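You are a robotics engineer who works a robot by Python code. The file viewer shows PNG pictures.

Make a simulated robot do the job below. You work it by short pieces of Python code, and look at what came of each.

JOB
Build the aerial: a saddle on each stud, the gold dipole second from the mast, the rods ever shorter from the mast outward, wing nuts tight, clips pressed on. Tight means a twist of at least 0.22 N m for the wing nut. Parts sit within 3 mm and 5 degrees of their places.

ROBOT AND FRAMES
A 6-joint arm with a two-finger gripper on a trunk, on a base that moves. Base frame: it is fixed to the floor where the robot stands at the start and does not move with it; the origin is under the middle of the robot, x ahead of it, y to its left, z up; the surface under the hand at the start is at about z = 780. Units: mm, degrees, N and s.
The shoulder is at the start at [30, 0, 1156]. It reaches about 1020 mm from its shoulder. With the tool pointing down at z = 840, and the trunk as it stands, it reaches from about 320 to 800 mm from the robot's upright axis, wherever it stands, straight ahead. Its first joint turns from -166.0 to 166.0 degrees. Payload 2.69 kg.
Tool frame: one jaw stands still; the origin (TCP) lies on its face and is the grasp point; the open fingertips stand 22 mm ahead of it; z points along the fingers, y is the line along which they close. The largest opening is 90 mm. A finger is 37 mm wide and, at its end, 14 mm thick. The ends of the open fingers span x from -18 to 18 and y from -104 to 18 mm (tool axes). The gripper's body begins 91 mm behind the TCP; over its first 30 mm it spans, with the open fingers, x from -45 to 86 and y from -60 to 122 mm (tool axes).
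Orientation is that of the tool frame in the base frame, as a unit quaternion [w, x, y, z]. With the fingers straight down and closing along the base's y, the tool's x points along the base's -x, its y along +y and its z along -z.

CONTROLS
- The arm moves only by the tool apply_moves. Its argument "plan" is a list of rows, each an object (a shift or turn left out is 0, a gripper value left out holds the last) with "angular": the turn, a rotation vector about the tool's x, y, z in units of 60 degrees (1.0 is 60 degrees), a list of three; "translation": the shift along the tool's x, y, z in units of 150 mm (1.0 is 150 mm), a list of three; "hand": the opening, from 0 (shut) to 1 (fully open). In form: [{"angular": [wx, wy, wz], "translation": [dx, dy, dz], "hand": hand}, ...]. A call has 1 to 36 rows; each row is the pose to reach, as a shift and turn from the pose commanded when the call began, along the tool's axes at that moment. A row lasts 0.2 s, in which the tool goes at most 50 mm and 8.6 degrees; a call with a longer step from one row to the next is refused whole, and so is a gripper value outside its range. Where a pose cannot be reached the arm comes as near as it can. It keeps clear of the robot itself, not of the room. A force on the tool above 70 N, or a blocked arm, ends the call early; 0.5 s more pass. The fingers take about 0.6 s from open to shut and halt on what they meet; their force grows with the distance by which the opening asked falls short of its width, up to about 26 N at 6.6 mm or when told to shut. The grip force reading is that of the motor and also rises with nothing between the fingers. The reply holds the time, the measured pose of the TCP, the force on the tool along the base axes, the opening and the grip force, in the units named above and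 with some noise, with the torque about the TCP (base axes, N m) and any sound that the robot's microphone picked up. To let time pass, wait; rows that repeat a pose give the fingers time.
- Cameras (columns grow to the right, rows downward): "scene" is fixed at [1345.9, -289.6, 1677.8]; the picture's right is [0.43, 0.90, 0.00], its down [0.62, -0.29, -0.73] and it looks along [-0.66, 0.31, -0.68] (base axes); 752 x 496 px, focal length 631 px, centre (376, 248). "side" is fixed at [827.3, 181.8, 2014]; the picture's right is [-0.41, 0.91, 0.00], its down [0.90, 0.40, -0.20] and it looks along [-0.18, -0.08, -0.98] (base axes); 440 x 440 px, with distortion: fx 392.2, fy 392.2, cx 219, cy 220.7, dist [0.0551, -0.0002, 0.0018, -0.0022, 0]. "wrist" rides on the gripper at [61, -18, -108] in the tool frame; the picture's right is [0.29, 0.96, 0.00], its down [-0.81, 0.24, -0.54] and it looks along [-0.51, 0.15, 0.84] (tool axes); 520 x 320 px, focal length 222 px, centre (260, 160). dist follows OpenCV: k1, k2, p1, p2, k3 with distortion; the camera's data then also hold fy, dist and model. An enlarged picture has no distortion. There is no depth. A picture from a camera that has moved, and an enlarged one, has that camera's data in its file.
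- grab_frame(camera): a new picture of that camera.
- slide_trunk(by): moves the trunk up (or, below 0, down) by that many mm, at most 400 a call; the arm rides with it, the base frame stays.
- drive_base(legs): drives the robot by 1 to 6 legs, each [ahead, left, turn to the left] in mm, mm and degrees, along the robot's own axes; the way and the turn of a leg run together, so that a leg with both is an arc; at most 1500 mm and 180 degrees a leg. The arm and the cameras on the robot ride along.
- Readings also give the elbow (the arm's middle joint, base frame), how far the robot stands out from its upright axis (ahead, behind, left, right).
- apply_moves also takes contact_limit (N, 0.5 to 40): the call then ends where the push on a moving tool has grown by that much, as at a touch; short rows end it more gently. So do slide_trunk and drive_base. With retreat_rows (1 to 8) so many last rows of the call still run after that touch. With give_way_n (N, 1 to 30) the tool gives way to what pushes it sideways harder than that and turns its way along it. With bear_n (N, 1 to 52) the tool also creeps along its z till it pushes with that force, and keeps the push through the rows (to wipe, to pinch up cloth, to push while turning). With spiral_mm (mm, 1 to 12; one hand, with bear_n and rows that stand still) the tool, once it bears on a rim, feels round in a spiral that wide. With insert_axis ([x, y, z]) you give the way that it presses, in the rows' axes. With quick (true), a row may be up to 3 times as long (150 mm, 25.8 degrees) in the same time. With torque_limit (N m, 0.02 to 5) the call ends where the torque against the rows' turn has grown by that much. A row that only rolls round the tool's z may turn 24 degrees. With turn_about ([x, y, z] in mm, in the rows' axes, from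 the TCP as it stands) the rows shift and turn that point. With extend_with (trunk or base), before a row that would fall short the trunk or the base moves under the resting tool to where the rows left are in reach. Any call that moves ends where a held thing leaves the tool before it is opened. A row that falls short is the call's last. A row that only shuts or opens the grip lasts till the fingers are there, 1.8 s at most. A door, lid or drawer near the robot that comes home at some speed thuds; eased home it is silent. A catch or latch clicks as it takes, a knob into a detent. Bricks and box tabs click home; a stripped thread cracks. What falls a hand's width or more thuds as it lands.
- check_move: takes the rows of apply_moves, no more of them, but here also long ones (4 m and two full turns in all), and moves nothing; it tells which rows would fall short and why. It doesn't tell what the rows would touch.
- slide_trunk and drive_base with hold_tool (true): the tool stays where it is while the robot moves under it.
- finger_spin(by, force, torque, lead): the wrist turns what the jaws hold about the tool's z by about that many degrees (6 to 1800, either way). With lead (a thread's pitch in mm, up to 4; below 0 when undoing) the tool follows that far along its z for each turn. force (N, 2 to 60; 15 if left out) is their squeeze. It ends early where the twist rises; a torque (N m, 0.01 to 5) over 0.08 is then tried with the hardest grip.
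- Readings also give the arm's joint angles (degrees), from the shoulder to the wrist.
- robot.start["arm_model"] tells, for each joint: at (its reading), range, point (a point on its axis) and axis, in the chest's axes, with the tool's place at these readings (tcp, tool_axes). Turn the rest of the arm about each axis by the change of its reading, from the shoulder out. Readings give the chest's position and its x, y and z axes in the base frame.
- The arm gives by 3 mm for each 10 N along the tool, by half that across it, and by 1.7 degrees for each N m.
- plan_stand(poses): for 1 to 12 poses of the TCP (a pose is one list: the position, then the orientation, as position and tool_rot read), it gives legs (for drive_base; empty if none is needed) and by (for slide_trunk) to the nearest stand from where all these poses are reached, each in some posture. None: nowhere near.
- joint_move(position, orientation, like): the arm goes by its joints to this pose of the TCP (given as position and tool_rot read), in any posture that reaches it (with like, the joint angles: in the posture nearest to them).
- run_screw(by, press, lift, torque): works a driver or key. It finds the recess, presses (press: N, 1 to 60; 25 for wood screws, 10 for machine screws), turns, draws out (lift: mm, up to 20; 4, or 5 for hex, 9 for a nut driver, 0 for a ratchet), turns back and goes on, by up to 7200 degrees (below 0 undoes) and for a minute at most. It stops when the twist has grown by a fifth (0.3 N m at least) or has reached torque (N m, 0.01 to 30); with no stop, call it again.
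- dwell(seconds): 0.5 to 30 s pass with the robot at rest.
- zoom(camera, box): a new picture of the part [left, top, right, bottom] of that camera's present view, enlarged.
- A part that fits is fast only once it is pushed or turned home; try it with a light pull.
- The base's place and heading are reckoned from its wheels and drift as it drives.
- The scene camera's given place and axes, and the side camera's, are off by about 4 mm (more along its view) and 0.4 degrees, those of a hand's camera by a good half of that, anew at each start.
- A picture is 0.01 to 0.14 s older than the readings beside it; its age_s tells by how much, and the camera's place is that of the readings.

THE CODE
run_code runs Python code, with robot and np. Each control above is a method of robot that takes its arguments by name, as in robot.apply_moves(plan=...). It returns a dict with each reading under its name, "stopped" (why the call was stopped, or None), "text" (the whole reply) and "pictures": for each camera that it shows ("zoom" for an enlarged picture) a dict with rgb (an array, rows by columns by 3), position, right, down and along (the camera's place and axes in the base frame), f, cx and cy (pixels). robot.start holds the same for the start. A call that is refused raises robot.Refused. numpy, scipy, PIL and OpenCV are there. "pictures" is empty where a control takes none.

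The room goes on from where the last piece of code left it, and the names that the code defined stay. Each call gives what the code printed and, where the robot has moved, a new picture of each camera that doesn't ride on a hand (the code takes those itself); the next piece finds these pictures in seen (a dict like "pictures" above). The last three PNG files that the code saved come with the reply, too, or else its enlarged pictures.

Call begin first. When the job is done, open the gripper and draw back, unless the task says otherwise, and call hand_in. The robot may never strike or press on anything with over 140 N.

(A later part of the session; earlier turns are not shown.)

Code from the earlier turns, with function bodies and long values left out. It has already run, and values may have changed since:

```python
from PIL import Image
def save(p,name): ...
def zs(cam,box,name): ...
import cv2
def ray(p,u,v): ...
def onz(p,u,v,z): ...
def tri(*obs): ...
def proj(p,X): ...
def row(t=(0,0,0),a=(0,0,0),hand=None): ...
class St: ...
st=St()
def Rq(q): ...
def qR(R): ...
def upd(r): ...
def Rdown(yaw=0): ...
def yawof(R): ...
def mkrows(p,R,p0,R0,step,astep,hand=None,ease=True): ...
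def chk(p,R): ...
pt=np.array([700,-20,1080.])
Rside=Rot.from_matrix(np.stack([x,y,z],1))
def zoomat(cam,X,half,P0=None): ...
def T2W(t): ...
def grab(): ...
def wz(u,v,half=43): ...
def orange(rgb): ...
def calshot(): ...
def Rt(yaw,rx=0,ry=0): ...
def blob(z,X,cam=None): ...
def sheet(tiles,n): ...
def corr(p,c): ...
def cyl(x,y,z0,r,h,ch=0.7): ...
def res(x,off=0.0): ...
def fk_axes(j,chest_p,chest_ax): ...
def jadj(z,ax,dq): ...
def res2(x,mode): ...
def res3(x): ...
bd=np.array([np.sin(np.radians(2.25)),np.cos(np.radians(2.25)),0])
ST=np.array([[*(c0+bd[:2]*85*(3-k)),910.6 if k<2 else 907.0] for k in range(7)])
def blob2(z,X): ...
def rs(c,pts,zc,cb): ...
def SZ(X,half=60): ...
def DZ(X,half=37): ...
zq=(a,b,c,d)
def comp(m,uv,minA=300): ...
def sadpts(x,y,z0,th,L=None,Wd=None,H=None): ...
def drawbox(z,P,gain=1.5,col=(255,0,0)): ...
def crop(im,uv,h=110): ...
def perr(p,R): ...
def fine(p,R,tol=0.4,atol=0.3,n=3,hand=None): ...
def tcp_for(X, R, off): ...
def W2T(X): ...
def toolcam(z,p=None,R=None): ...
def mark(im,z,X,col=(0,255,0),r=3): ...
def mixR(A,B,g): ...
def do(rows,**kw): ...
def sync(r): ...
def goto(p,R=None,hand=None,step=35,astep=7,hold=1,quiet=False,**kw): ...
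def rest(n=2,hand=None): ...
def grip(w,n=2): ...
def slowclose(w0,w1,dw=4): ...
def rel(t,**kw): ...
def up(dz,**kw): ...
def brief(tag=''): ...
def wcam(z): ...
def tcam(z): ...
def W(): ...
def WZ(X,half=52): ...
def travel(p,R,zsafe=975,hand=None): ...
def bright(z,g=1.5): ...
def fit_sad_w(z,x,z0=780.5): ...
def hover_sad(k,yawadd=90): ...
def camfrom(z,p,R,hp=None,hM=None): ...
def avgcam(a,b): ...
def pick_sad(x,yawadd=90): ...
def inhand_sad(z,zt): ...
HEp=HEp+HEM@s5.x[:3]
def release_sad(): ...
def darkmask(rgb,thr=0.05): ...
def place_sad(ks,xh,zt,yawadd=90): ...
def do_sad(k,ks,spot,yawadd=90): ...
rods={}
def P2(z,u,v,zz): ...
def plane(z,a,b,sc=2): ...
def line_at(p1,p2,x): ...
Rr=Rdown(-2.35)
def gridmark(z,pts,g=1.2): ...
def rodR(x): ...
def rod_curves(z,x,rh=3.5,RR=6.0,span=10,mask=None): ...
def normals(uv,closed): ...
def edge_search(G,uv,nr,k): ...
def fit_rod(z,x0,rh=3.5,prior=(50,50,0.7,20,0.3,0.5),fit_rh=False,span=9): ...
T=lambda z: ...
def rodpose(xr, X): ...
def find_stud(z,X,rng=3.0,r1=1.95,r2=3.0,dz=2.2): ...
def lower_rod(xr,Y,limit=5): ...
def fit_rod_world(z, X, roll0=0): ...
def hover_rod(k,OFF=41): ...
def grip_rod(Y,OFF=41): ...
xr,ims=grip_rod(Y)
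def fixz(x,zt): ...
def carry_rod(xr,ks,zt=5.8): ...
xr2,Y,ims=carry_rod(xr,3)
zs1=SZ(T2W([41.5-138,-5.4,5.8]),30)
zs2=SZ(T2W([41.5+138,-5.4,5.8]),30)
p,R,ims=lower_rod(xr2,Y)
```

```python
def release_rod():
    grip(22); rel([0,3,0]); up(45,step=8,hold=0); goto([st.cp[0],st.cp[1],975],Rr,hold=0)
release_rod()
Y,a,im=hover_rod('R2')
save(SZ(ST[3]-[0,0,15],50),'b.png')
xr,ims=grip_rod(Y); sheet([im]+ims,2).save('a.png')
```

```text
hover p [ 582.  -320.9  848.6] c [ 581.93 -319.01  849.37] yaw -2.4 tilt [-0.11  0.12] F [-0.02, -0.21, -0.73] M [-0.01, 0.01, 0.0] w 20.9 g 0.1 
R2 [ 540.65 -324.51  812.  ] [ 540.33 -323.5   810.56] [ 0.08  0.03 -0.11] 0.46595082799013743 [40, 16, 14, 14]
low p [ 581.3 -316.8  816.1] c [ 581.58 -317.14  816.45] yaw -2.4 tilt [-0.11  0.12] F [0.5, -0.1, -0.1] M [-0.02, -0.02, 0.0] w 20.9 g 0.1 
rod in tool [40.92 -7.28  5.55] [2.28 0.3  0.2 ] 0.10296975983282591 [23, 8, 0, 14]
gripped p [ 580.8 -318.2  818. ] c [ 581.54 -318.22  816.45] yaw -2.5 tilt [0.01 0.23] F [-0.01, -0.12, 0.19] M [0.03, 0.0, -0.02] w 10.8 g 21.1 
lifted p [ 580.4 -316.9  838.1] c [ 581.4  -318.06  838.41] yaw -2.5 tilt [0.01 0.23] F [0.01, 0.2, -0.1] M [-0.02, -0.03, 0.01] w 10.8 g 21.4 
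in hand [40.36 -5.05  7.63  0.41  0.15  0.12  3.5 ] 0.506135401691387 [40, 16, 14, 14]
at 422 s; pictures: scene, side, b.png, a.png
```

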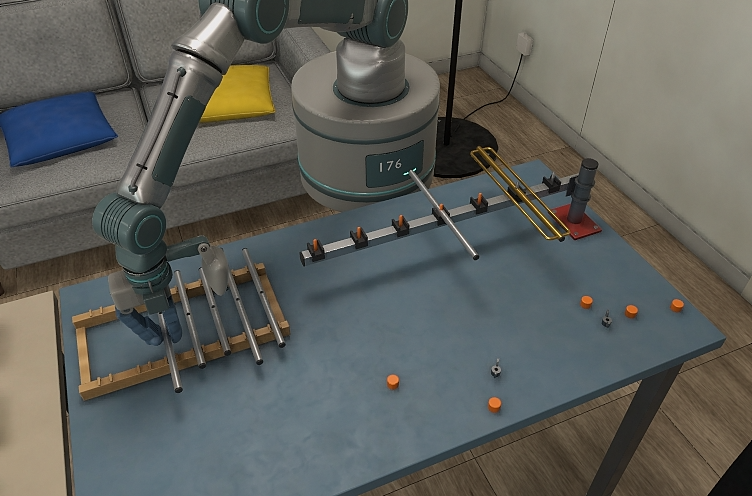

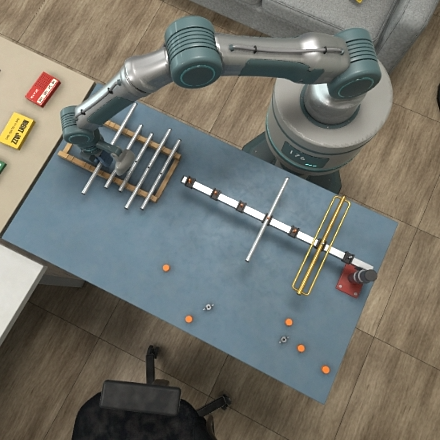

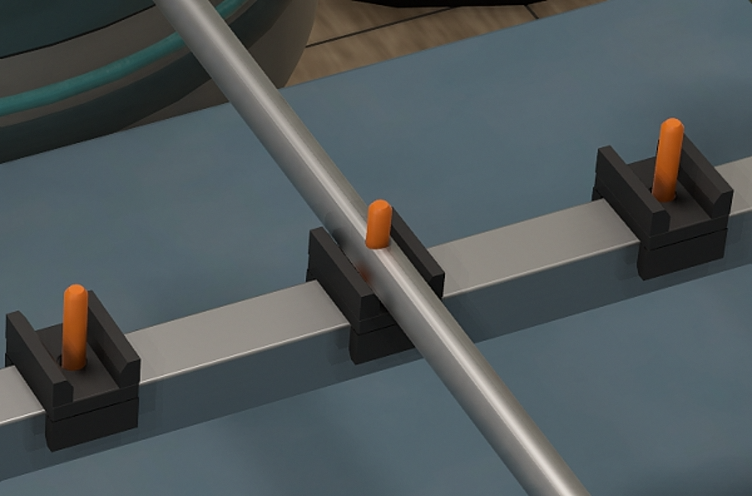

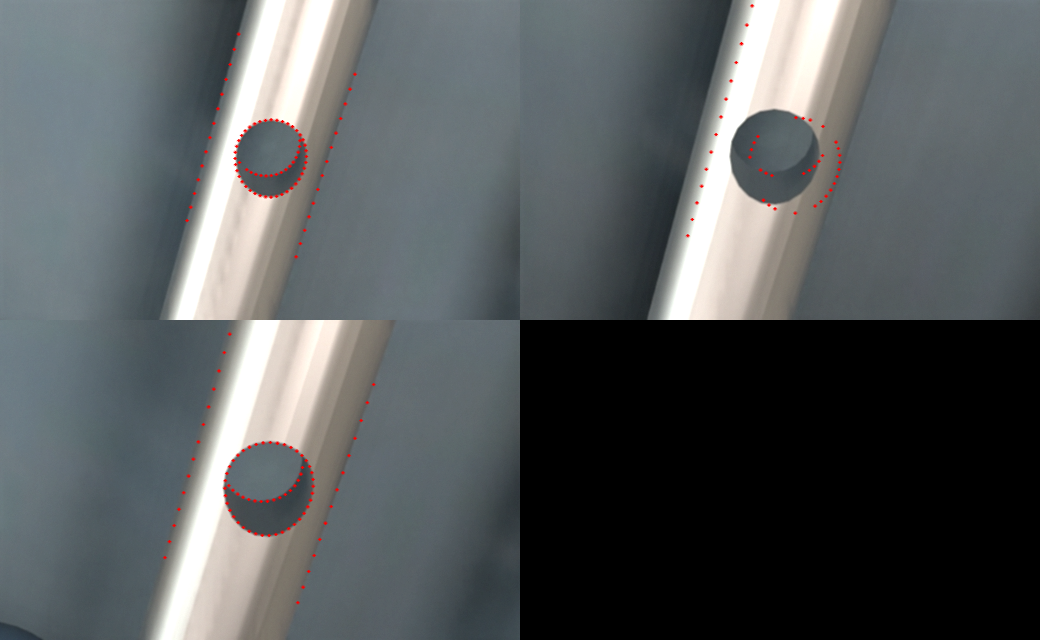

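```python
def fit_rod_world(z,X,roll0=0):
    q=toolcam(z,np.zeros(3),Rr); Xt=Rr.inv().apply(X); best=None
    for dx in (-1,0,1):
        for dy in (-1,0,1):
            x,e,im,n=fit_rod(q,[Xt[0]+dx*1.3,Xt[1]+dy*1.3,Xt[2],roll0,0,0],prior=(50,50,0.3,20,0.2,0.5))
            sc=5*e-sum(n)
            if best is None or sc<best[0]: best=(sc,x,e,im,n)
    sc,x,e,im,n=best
    return Rr.apply(x[:3]),x[3:6],e,im,n
xr2,Y,ims0=carry_rod(xr,0); xr2[4]=0; print(xr2)
p,R,ims=lower_rod(xr2,Y); sheet(ims0+ims,2).save('a.png'); save(SZ(ST[0]-[0,0,15],50),'b.png')
```

```text
aside p [609.7 465.5 930.1] c [611.24 466.4  931.37] yaw -2.1 tilt [0.12 0.11] F [0.04, -0.04, -0.56] M [0.03, -0.02, 0.03] w 10.8 g 21.2 
in hand [40.74 -5.37  5.58  1.33  0.76 -0.04  3.5 ] 0.2538369033252723 [40, 15, 14, 14]
stud [ 0.65 -0.45  0.  ]
[40.7  -5.35  5.8   1.33  0.   -0.04]
above p [611.5 479.1 926.6] c [613.07 479.33 926.54] yaw -1.9 tilt [0.02 1.26] F [0.19, 0.18, -0.99] M [0.02, -0.01, 0.01] w 10.8 g 21.2 
down p [613.6 480.4 895.4] c [613.26 479.36 895.4 ] yaw -2.4 tilt [-0.2   1.26] F [0.1, -0.6, 1.6] M [0.01, 0.03, 0.03] w 10.8 g 22.0 STOP
zseat 896.8
at 440 s; pictures: scene, side, a.png, b.png
```

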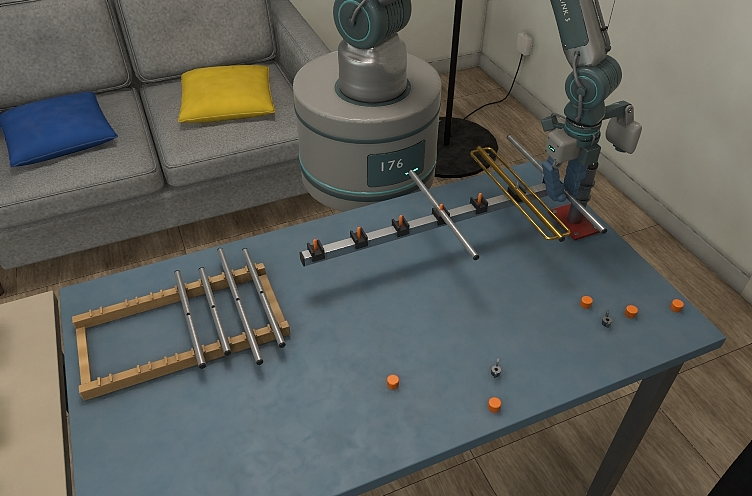

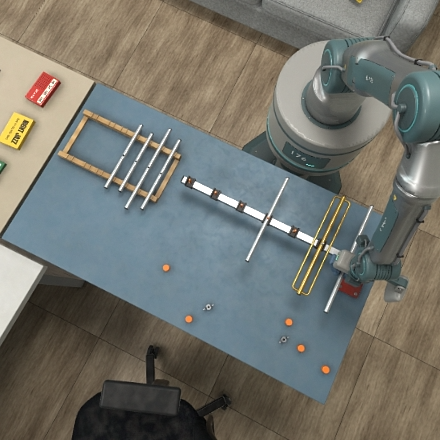

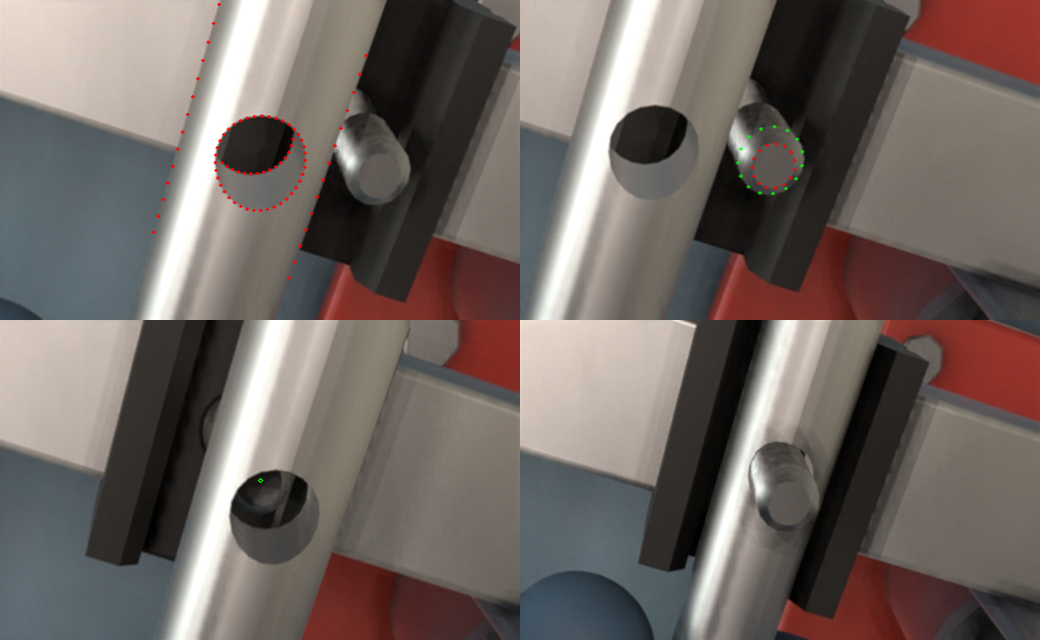

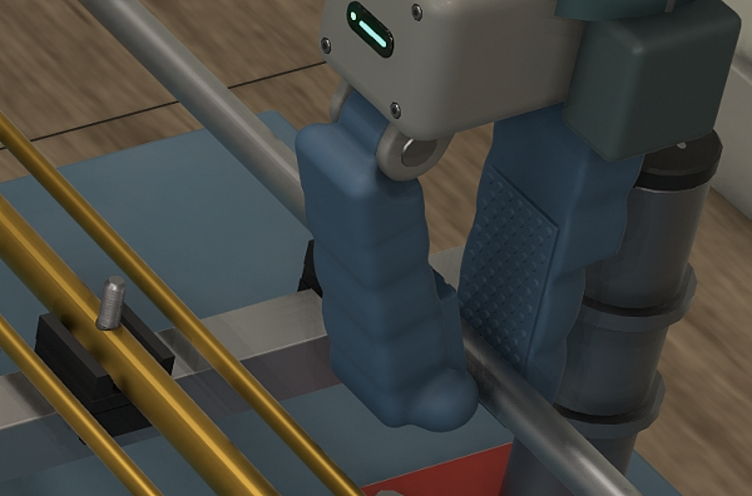

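```python
release_rod()
goto(pt,Rside,hold=2); brief()
p=SZ(T2W([0,60,-80]),70); im=bright(p,1.3)
for yy in range(0,141,20):
    for zz in range(-150,-50,10): mark(im,p,[T2W([0,yy,zz])],(255,0,0) if zz==-90 else (255,255,0),1.5)
Image.fromarray(im).save('a.png')
goto([700,-20,1050],Rdown(-2.35),hold=2)
p=DZ(T2W([0,80,-110]),40); im=bright(p,1.0)
for yy in range(60,141,20):
    for xx in range(-60,61,20): mark(im,p,[T2W([xx,yy,-110])],(255,0,0) if xx==0 else (255,255,0),1.5)
Image.fromarray(im).resize((880,880)).save('b.png')
```

```text
p [ 698.9  -19.2 1079.8] c [ 699.82  -19.87 1079.97] yaw -23.9 tilt [ 32.47 -15.76] F [0.21, -0.21, 0.07] M [0.01, 0.0, -0.01] w 22.0 g 0.0
at 450 s; pictures: scene, side, a.png, b.png
```

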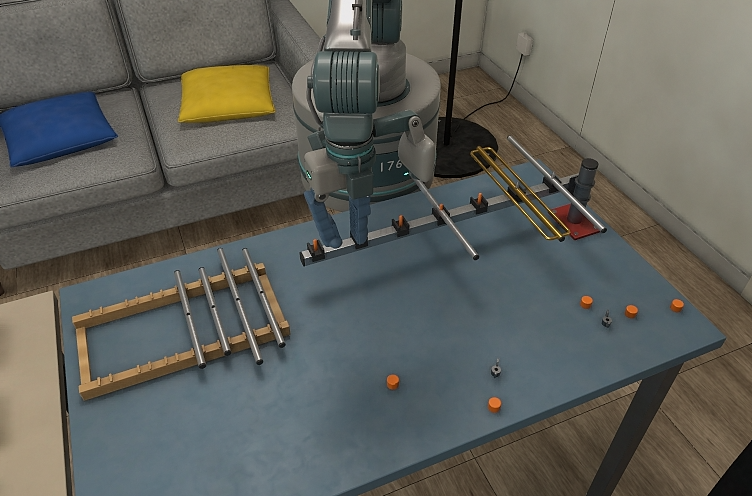

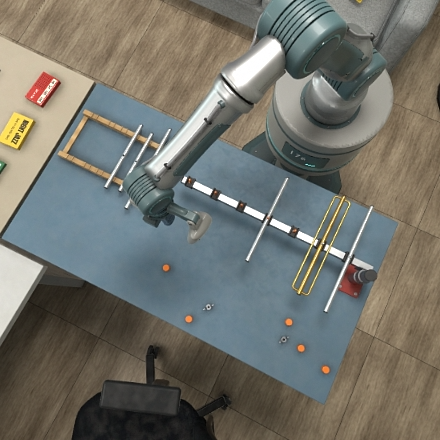

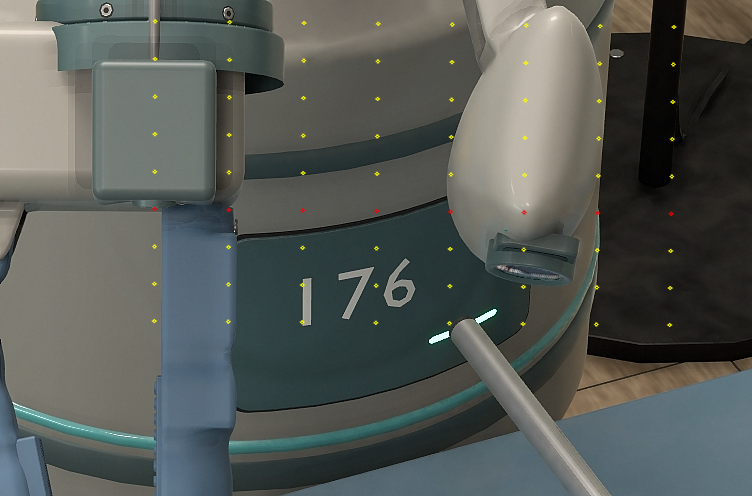

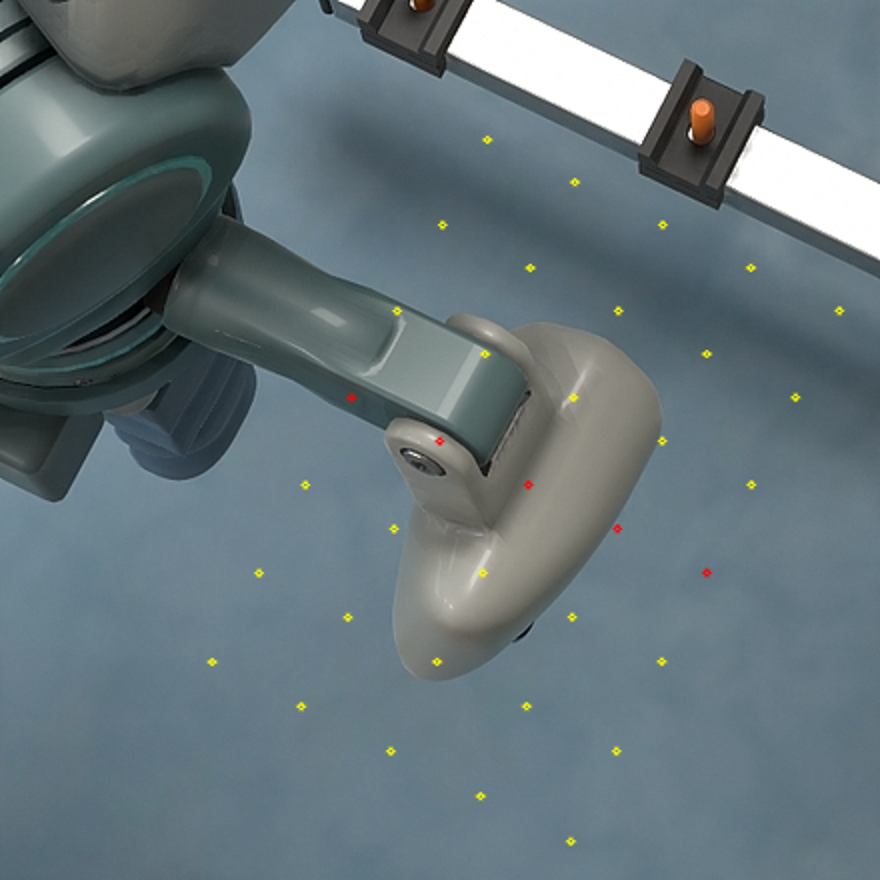

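```python
def do_rod(k,ks):
    Y,a,im=hover_rod(k)
    if np.linalg.norm(Y[:2]-rods[k][1][:2]+[1.2,2])>3 or abs(a[0])>6: Image.fromarray(im).save('a.png'); raise RuntimeError('odd')
    xr,ims=grip_rod(Y)
    if abs(xr[3])>8 or abs(xr[1]+5.3)>1: sheet([im]+ims,2).save('a.png'); raise RuntimeError('odd in hand')
    xr2,Y,ims0=carry_rod(xr,ks); xr2[4]=0; st.xr=xr2; st.Y=Y
    if np.linalg.norm(Y-ST[ks])>2.5: sheet(ims0,2).save('a.png'); raise RuntimeError('stud odd')
    p,R,ims1=lower_rod(xr2,Y); sheet(ims+ims0+ims1,2).save('a.png')
    ok=st.mp[2]<891+5.8+1.8
    if ok: release_rod()
    save(SZ(ST[ks]-[0,0,15],50),'b.png'); print('ok',ok); return ok
do_rod('R3',5)
```

```text
hover p [ 583.  -273.1  848.8] c [ 583.41 -274.05  849.42] yaw -2.6 tilt [0.12 0.23] F [0.04, 0.11, -0.74] M [-0.01, 0.01, 0.01] w 21.3 g 0.0 
R3 [ 542.19 -279.99  812.  ] [ 541.24 -278.88  810.84] [ 0.44  0.05 -0.13] 0.41323905428351926 [40, 16, 14, 14]
low p [ 582.9 -273.   816.2] c [ 582.57 -272.62  816.46] yaw -2.1 tilt [-0.12 -0.11] F [-0.12, -0.28, -0.32] M [0.02, -0.01, 0.0] w 21.3 g 0.1 
rod in tool [40.56 -7.8   6.31] [ 0.37 -0.01  0.55] 0.49850078539411424 [40, 15, 14, 14]
gripped p [ 582.5 -274.2  816.9] c [ 582.58 -274.25  816.46] yaw -2.1 tilt [-0.11  0.  ] F [-0.13, -0.27, 0.2] M [-0.01, 0.0, -0.03] w 10.5 g 22.2 
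lifted p [ 582.2 -273.8  838.5] c [ 582.54 -274.2   838.46] yaw -2.1 tilt [-0.11  0.  ] F [-0.32, -0.18, -0.19] M [-0.05, -0.02, -0.04] w 10.5 g 21.4 
in hand [40.26 -5.2   6.76  0.54  0.13 -0.77  3.5 ] 0.4298865819350111 [40, 16, 14, 14]
aside p [595.1  40.7 927.5] c [594.64  41.2  927.89] yaw -3.1 tilt [0.24 0.57] F [0.11, 0.28, -0.55] M [0.0, -0.03, -0.01] w 10.5 g 21.8 
in hand [40.5  -5.36  5.55  1.11  0.79  0.23  3.5 ] 0.4455225285373674 [39, 15, 14, 13]
stud [ 0.75 -0.25  0.  ]
above p [594.3  55.2 922.6] c [595.45  54.9  922.58] yaw -2.2 tilt [0.14 1.26] F [0.28, 0.68, -0.45] M [-0.01, -0.02, 0.03] w 10.5 g 22.1 
down p [595.7  54.7 895.2] c [595.6   54.87 895.2 ] yaw -2.3 tilt [0.14 1.26] F [0.7, 1.4, -0.7] M [0.01, 0.01, -0.07] w 10.5 g 21.4 STOP
zseat 896.8
ok True
at 479 s; pictures: scene, side, a.png, b.png
```

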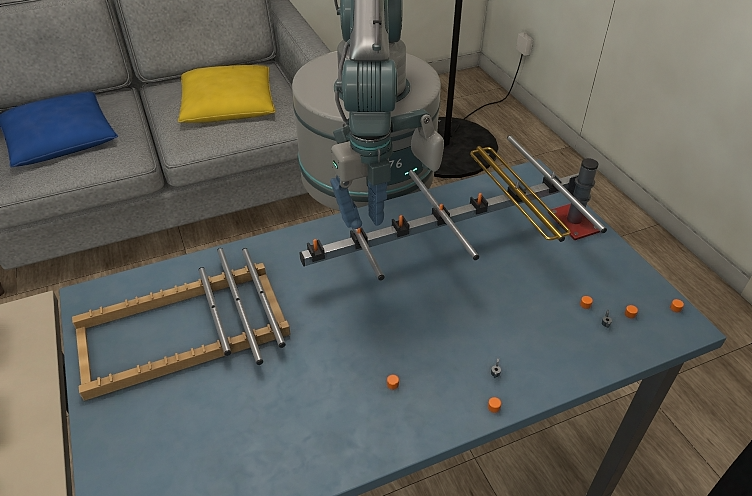

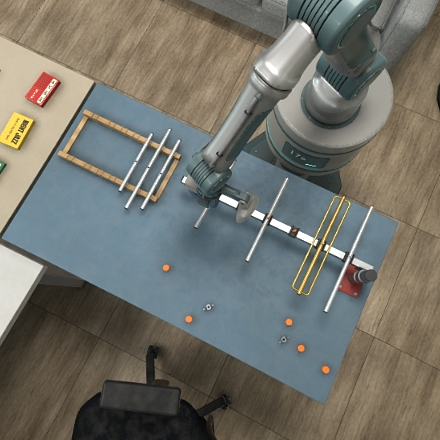

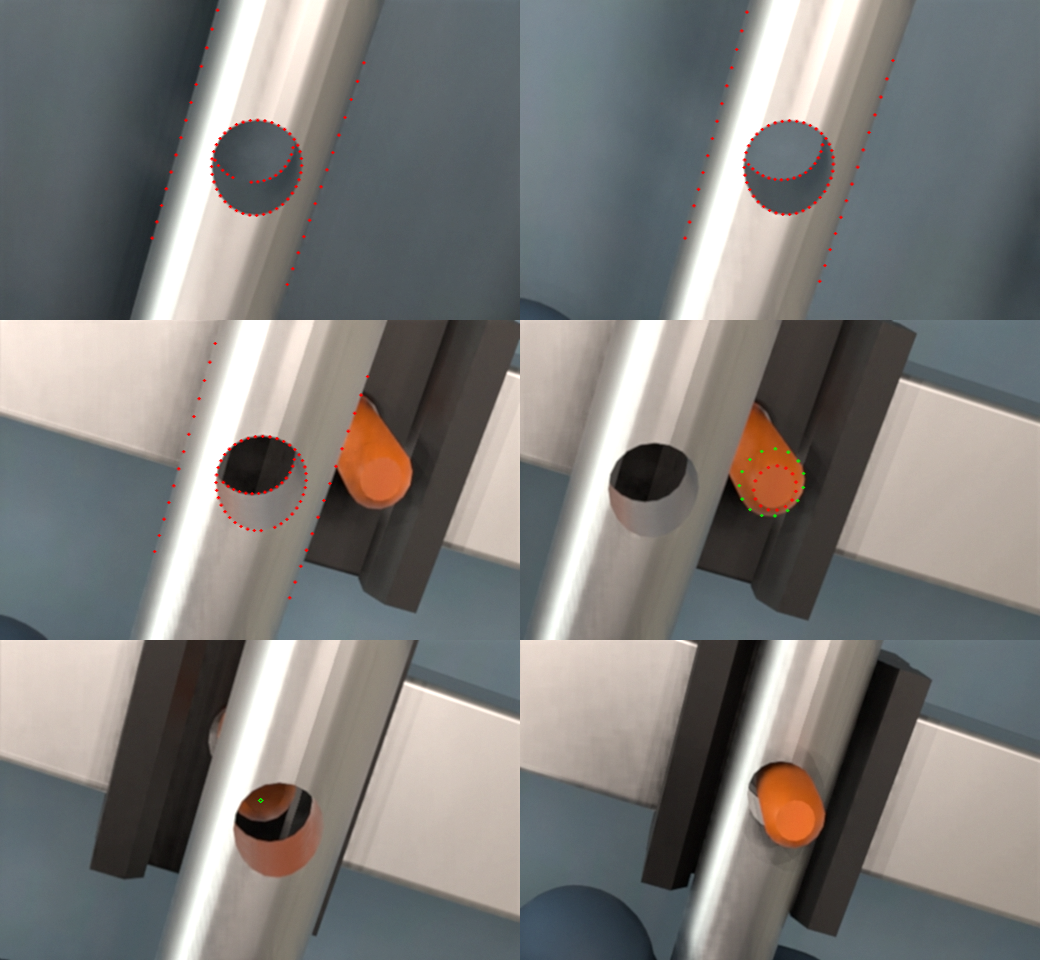

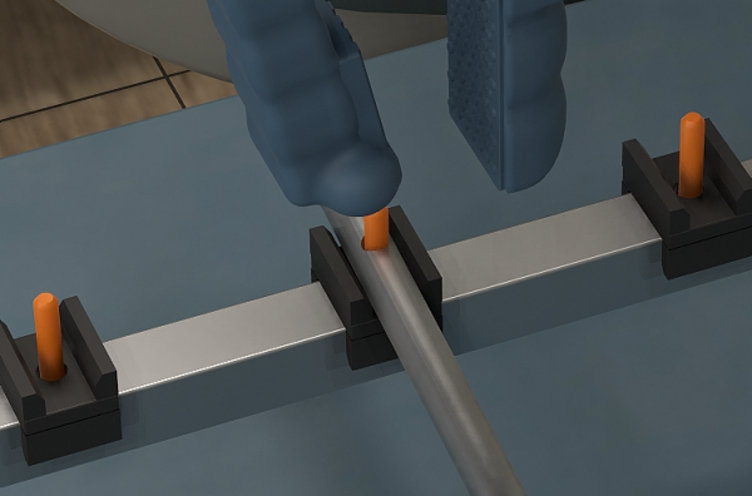

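```python
do_rod('R4',6)
```

```text
hover p [ 584.6 -229.1  849.4] c [ 584.61 -229.51  849.49] yaw -2.2 tilt [-0.12 -0.11] F [0.25, 0.0, -0.61] M [-0.03, -0.03, -0.01] w 21.4 g 0.2 
R4 [ 543.34 -235.39  812.  ] [ 543.86 -234.05  810.39] [ 0.23  0.03 -0.01] 0.4263059568972239 [40, 15, 14, 14]
low p [ 585.5 -227.5  816.7] c [ 585.19 -227.71  816.52] yaw -2.3 tilt [-0.12 -0.11] F [-0.13, 0.26, 0.04] M [-0.04, 0.0, 0.0] w 21.4 g 0.0 
rod in tool [40.79 -7.31  6.62] [0.34 0.06 0.48] 0.4386243457885471 [40, 14, 14, 14]
gripped p [ 584.7 -229.6  816.7] c [ 585.15 -228.82  816.52] yaw -2.2 tilt [ 0.11 -0.  ] F [-0.18, -0.08, 0.05] M [-0.03, 0.02, 0.0] w 10.7 g 25.6 
lifted p [ 585.9 -228.7  838. ] c [ 585.24 -228.8   838.46] yaw -2.2 tilt [ 0.11 -0.  ] F [-0.04, 0.33, -0.03] M [0.0, -0.03, 0.02] w 10.7 g 25.6 
in hand [40.74 -5.18  6.4   1.41  0.3  -0.52  3.5 ] 0.1609819418112492 [40, 16, 14, 14]
aside p [592.  -44.  928.3] c [591.65 -43.7  928.15] yaw -2.9 tilt [0.26 1.37] F [0.33, 0.04, -0.67] M [0.02, 0.0, 0.0] w 10.7 g 25.4 
in hand [40.85 -5.26  5.89  1.65  0.77  0.35  3.5 ] 0.43526543444578286 [40, 15, 14, 14]
stud [ 0.65 -0.2   0.  ]
above p [594.2 -31.7 922.5] c [592.83 -30.33 922.39] yaw -2.2 tilt [0.26 1.6 ] F [-0.49, 0.13, -0.34] M [-0.01, -0.01, -0.05] w 10.7 g 25.5 
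down p [592.9 -30.2 896.4] c [592.66 -30.17 896.4 ] yaw -1.9 tilt [0.03 1.49] F [-1.1, -0.6, 1.6] M [-0.01, 0.06, 0.03] w 10.7 g 25.9 STOP
zseat 896.8
ok True
at 508 s; pictures: scene, side, a.png, b.png
```

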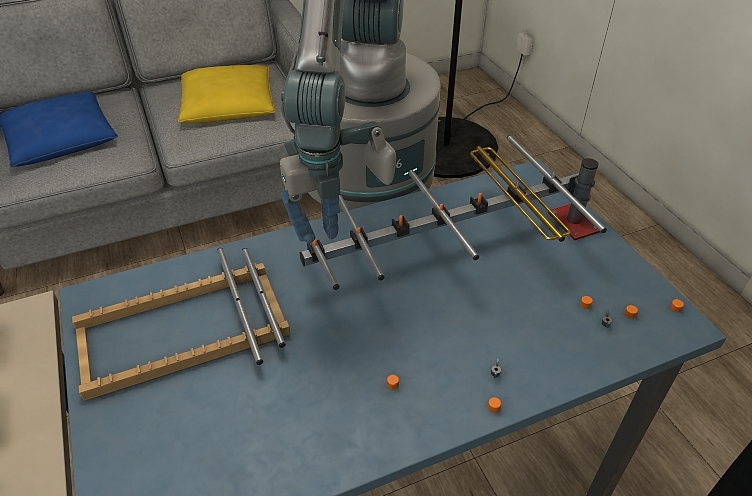

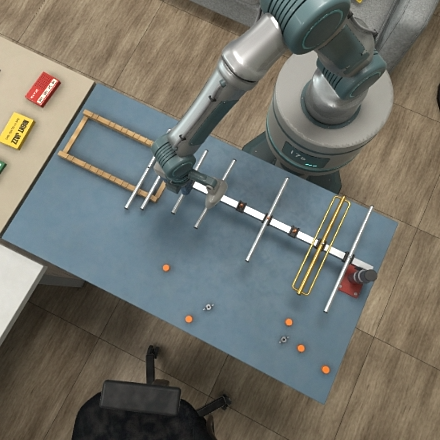

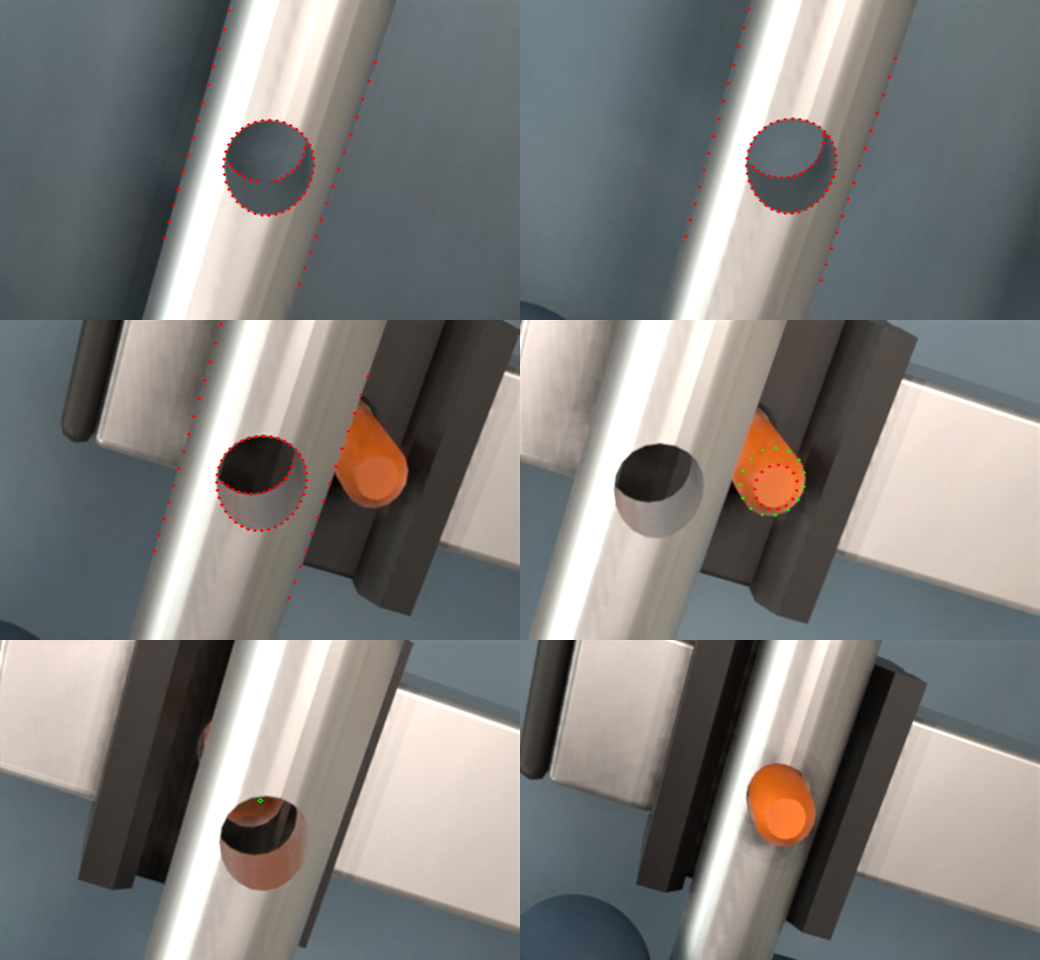

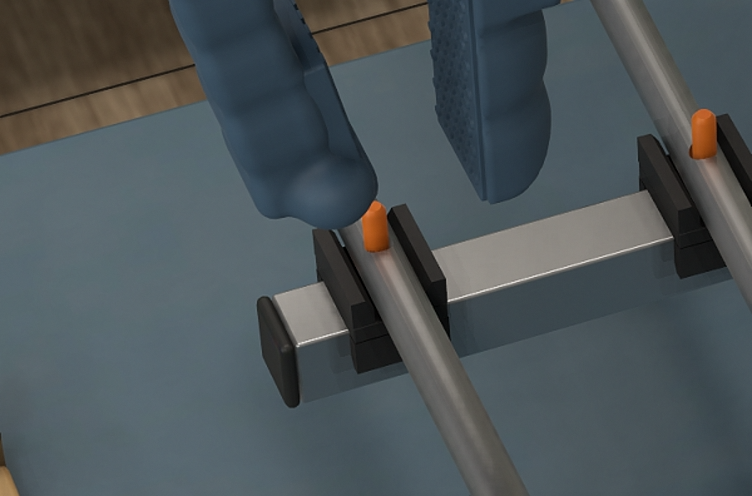

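```python
do_rod('R5',2)
```

```text
hover p [ 587.5 -184.4  847.9] c [ 587.08 -184.49  849.27] yaw -2.6 tilt [0. 0.] F [0.26, 0.26, -0.42] M [0.02, -0.02, -0.01] w 21.8 g 0.1 
R5 [ 545.73 -190.31  812.  ] [ 545.41 -188.65  810.07] [ 0.35  0.01 -0.12] 0.4536218830252764 [40, 16, 14, 14]
low p [ 586.5 -182.7  816.7] c [ 586.68 -182.38  816.52] yaw -2.1 tilt [-0.12 -0.11] F [-0.01, 0.02, -0.1] M [-0.01, 0.01, -0.03] w 21.8 g 0.2 
rod in tool [40.64 -8.55  6.57] [0.53 0.03 0.49] 0.4323045124082451 [40, 17, 14, 14]
gripped p [ 586.3 -184.8  816.1] c [ 586.57 -184.73  816.5 ] yaw -2.1 tilt [-0.11  0.23] F [0.09, 0.01, 0.05] M [-0.02, -0.02, -0.02] w 11.0 g 21.8 
lifted p [ 586.  -184.2  838.6] c [ 586.5  -184.66  838.51] yaw -2.1 tilt [-0.11  0.23] F [0.2, -0.14, -0.2] M [-0.01, -0.03, 0.03] w 11.0 g 21.0 
in hand [41.   -5.35  6.    1.81  0.06  0.06  3.5 ] 0.38803195430517284 [40, 16, 14, 14]
aside p [604.9 296.2 927.5] c [605.11 296.52 927.95] yaw -2.3 tilt [0.49 1.71] F [-0.24, 0.28, -0.85] M [0.0, -0.04, -0.01] w 11.0 g 21.1 
in hand [41.02 -5.38  5.83  2.19  0.77  0.08  3.5 ] 0.47840114902540987 [39, 16, 14, 14]
stud [ 0.95 -0.4   0.  ]
above p [605.7 308.5 922.1] c [606.52 309.17 922.7 ] yaw -2.4 tilt [0.04 1.83] F [0.26, 0.68, -0.3] M [0.0, -0.01, 0.0] w 11.0 g 22.0 
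down p [606.6 309.  896.3] c [606.62 309.25 896.3 ] yaw -2.4 tilt [-0.08  1.83] F [-0.2, 0.5, 0.2] M [0.02, 0.04, 0.05] w 11.0 g 21.6 STOP
zseat 896.8
ok True
at 537 s; pictures: scene, side, a.png, b.png
```

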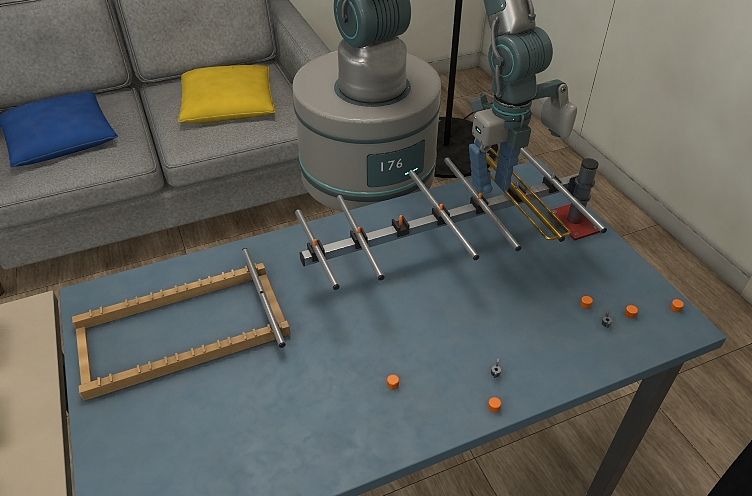

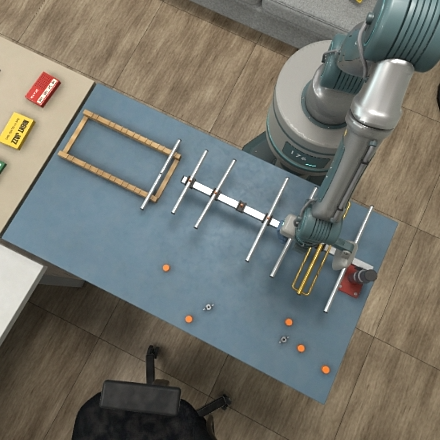

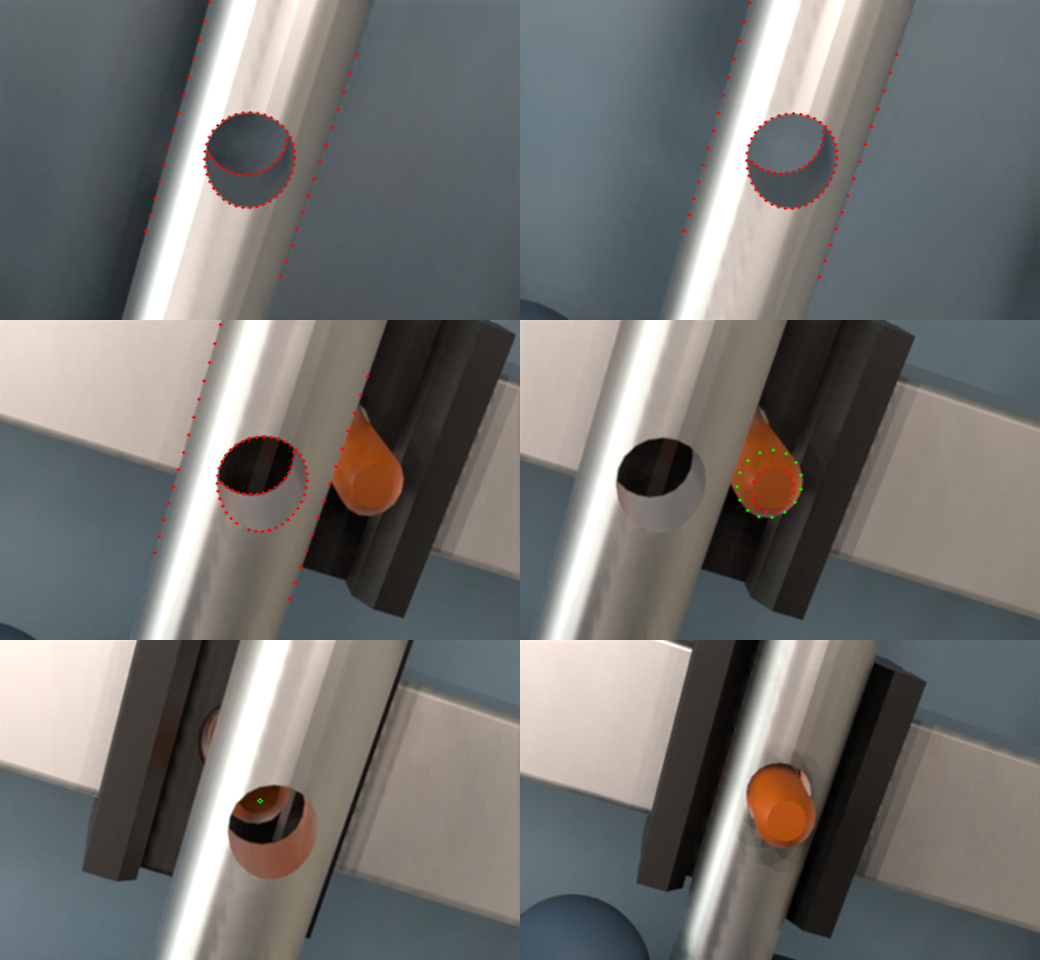

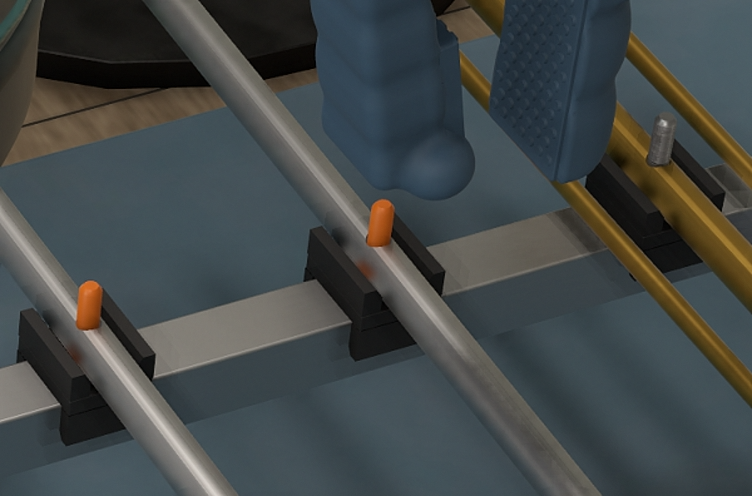

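```python
Rr0=Rdown(-2.35)
goto([580,0,985],Rdown(-60),hold=0); goto([520,-150,985],Rdown(-130),hold=0)
Rr=Rdown(-182.35); goto([506,-152,975],Rr,hold=1); print(st.r['joint angles'])
X=rods['R6'][1]*[1,1,0]+[-1.2,-0.7,811]
pg=tcp_for(X+[0,0,5.5],Rr,[41,-7.5,0]); goto(pg+[0,0,32],Rr,hand=21/90,step=20,hold=2); brief()
z=WZ(X+[0,0,5],43); Y,a,e,im=fit_rod_world(z,X)[:4]; print(X,Y,a,e)
Image.fromarray(im).save('a.png')
```

```text
[51.4, 29.7, 0.0, 108.6, 0.1, 41.6, 130.9]
 p [ 506.7 -149.6  850. ] c [ 505.59 -150.05  848.68] yaw 177.8 tilt [-0.11  0.12] F [0.47, 0.05, 0.1] M [0.01, -0.02, -0.01] w 21.2 g 0.1 
[ 546.71 -144.3   811.  ] [ 546.99 -144.64  810.9 ] [-0.03  0.07  0.07] 0.4332460111720286
at 547 s; pictures: scene, side, a.png
```

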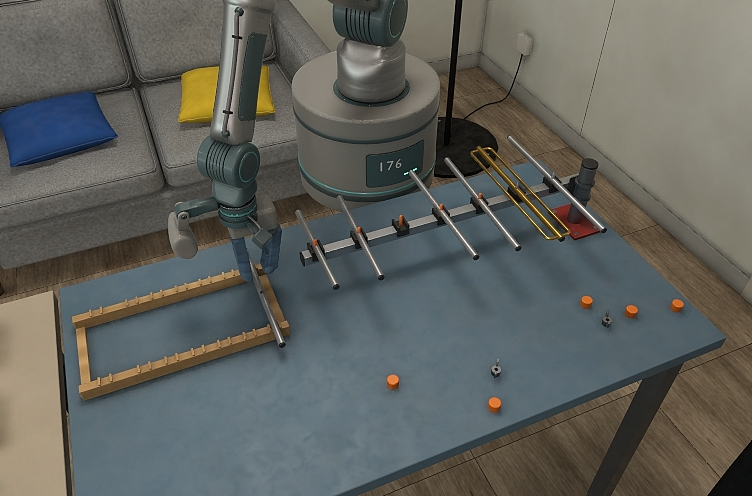

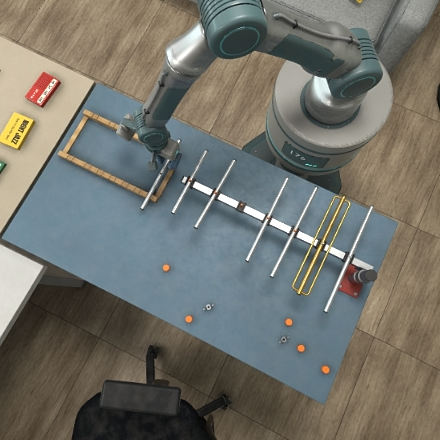

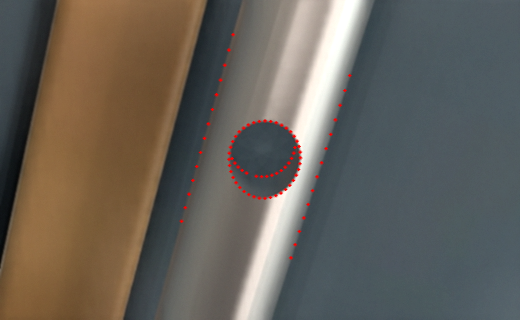

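```python
xr,ims=grip_rod(Y); sheet(ims,2).save('c.png')
assert abs(xr[3])<8 and abs(xr[1]+5.3)<1
goto([st.cp[0],st.cp[1],985],Rr,step=15,hold=0)
goto([600,-130,985],Rdown(-120),step=20,astep=6,hold=0); goto([620,-100,985],Rdown(-60),astep=6,hold=0)
Rr=Rr0; goto([620,-60,975],Rr,astep=6,hold=0)
xr2,Y,ims0=carry_rod(xr,4); xr2[4]=0
assert np.linalg.norm(Y-ST[4])<2.5
p,R,ims1=lower_rod(xr2,Y); sheet(ims0+ims1,2).save('a.png')
ok=st.mp[2]<891+5.8+1.8; print(ok)
if ok: release_rod()
save(SZ(ST[4]-[0,0,15],50),'b.png')
```

```text
low p [ 505.9 -151.3  816.2] c [ 505.72 -150.99  816.46] yaw 177.8 tilt [-0.11  0.12] F [-0.26, -0.28, 0.15] M [-0.01, -0.02, -0.01] w 21.2 g 0.1 
rod in tool [40.22 -8.06  6.06] [0.07 0.1  0.01] 0.4232236837439837 [40, 17, 14, 14]
gripped p [ 506.9 -149.3  816.2] c [ 505.85 -149.06  816.6 ] yaw 177.7 tilt [ 0.22 -0.23] F [0.29, 0.0, 0.28] M [-0.01, -0.11, -0.06] w 10.8 g 25.8 
lifted p [ 506.4 -148.6  839. ] c [ 505.91 -149.    838.65] yaw 177.7 tilt [-0.01 -0.34] F [0.02, 0.47, -0.06] M [0.0, -0.03, -0.02] w 10.8 g 25.7 
in hand [40.04 -5.37  6.36  1.67 -0.09  0.01  3.5 ] 0.422698567787774 [40, 16, 14, 14]
aside p [597.8 127.2 927.4] c [597.62 126.83 927.83] yaw -2.2 tilt [0.03 1.49] F [0.08, -0.05, -0.76] M [-0.02, 0.01, -0.01] w 10.8 g 26.2 
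in hand [40.03 -5.33  6.5   2.2   0.43  0.13  3.5 ] 0.49394594046915075 [37, 16, 14, 14]
stud [0.05 0.   0.  ]
above p [598.5 140.  922.8] c [598.13 139.7  922.72] yaw -2.2 tilt [0.15 2.06] F [0.1, 0.13, -0.52] M [0.0, -0.02, -0.01] w 10.8 g 25.7 
down p [598.7 139.8 896.4] c [598.08 139.66 896.4 ] yaw -2.2 tilt [0.04 2.06] F [0.7, 0.3, 0.2] M [-0.02, 0.0, 0.01] w 10.8 g 26.0 STOP
zseat 896.8
True
at 580 s; pictures: scene, side, c.png, a.png, b.png
```

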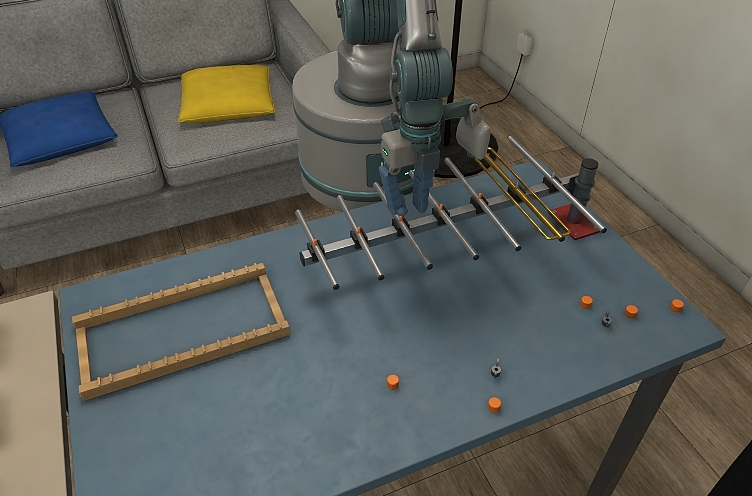

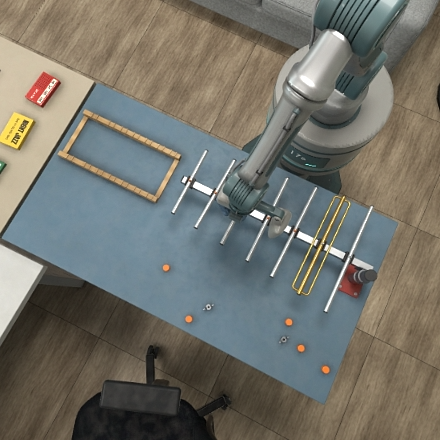

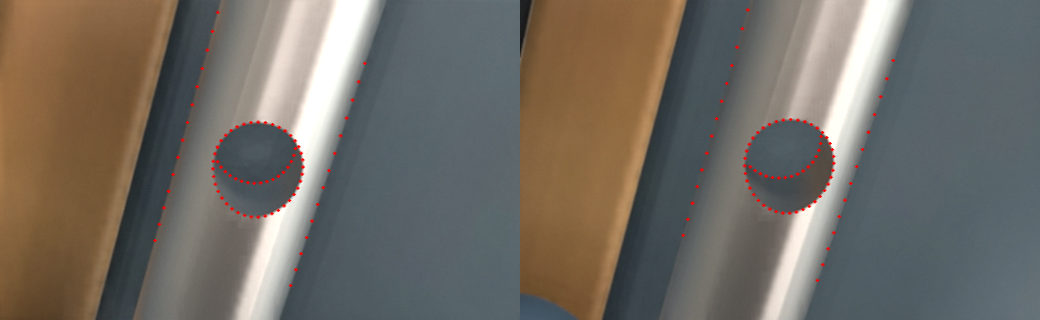

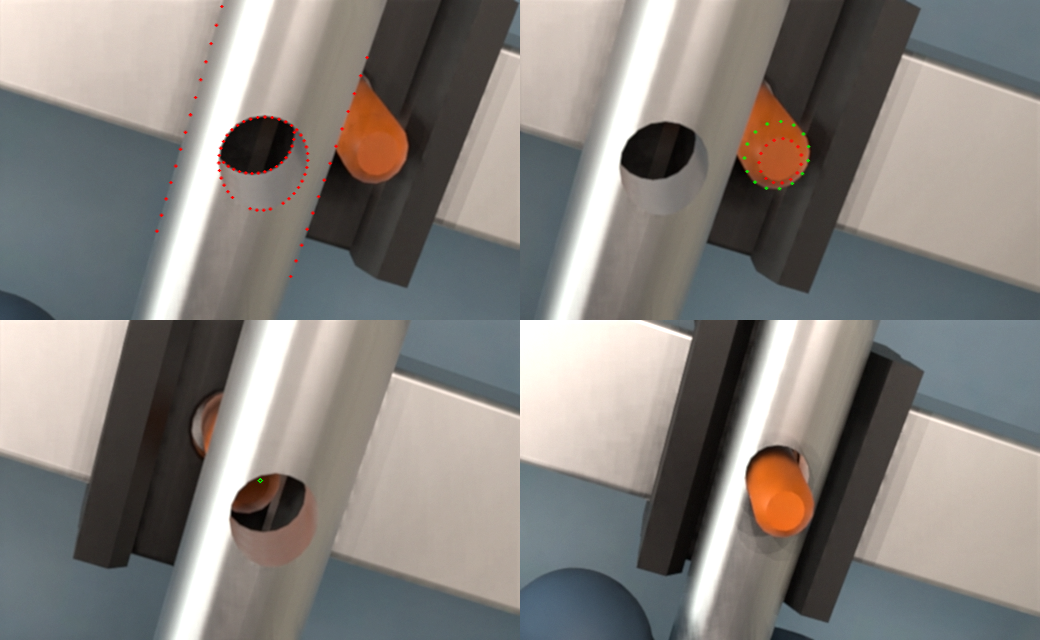

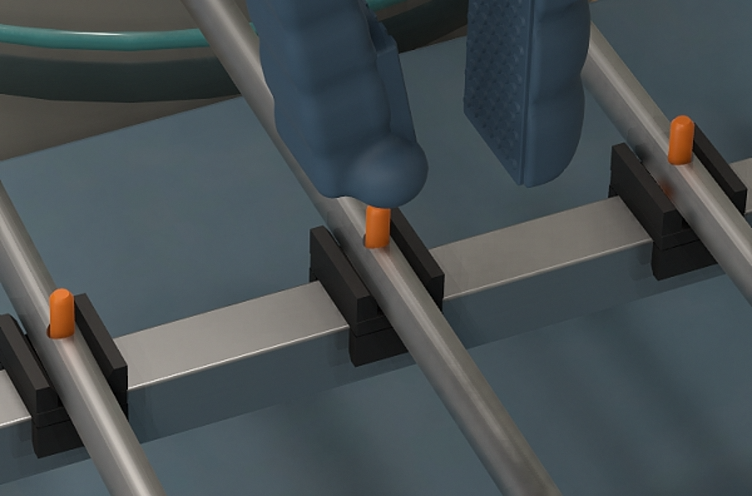

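```python
NA=np.array([863.5,165.8,791.5]); NB=np.array([857.4,408.7,791.5])
a=corr(zq[2],np.zeros(6))
print([onz(a,u,v,802) for u,v in [(408,100),(370,298)]])
th=np.degrees(np.arctan2(*(onz(a,370,298,802)-onz(a,408,100,802))[1::-1])); print(th)
R=Rdown(th+90)
travel(tcp_for(NA,R,[58,-30,50]),R,hand=70/90); brief()
n1=WZ(NA+[0,0,3],43)
goto(tcp_for(NA,R,[-20,-35,70]),R,hold=2); goto(tcp_for(NA,R,[-110,-45,45]),R,hold=2); brief()
n2=WZ(NA+[0,0,3],43)
sheet([cv2.resize(bright(z,1.4),(1040,640),interpolation=cv2.INTER_CUBIC) for z in (n1,n2)],1).save('a.png')
```

```text
[array([854.03, 174.23, 802.  ]), array([874.98, 155.49, 802.  ])]
-41.79430095941189
 p [879.9 231.8 841.9] c [879.8  229.43 841.56] yaw 48.3 tilt [0.01 0.26] F [0.08, 0.23, -0.73] M [-0.02, 0.04, -0.04] w 70.2 g 0.0 
 p [756.3 112.9 837.4] c [756.6  113.68 836.61] yaw 48.3 tilt [0.01 0.26] F [-0.2, -0.53, -0.42] M [0.02, -0.01, -0.02] w 70.2 g 0.0
at 587 s; pictures: scene, side, a.png
```

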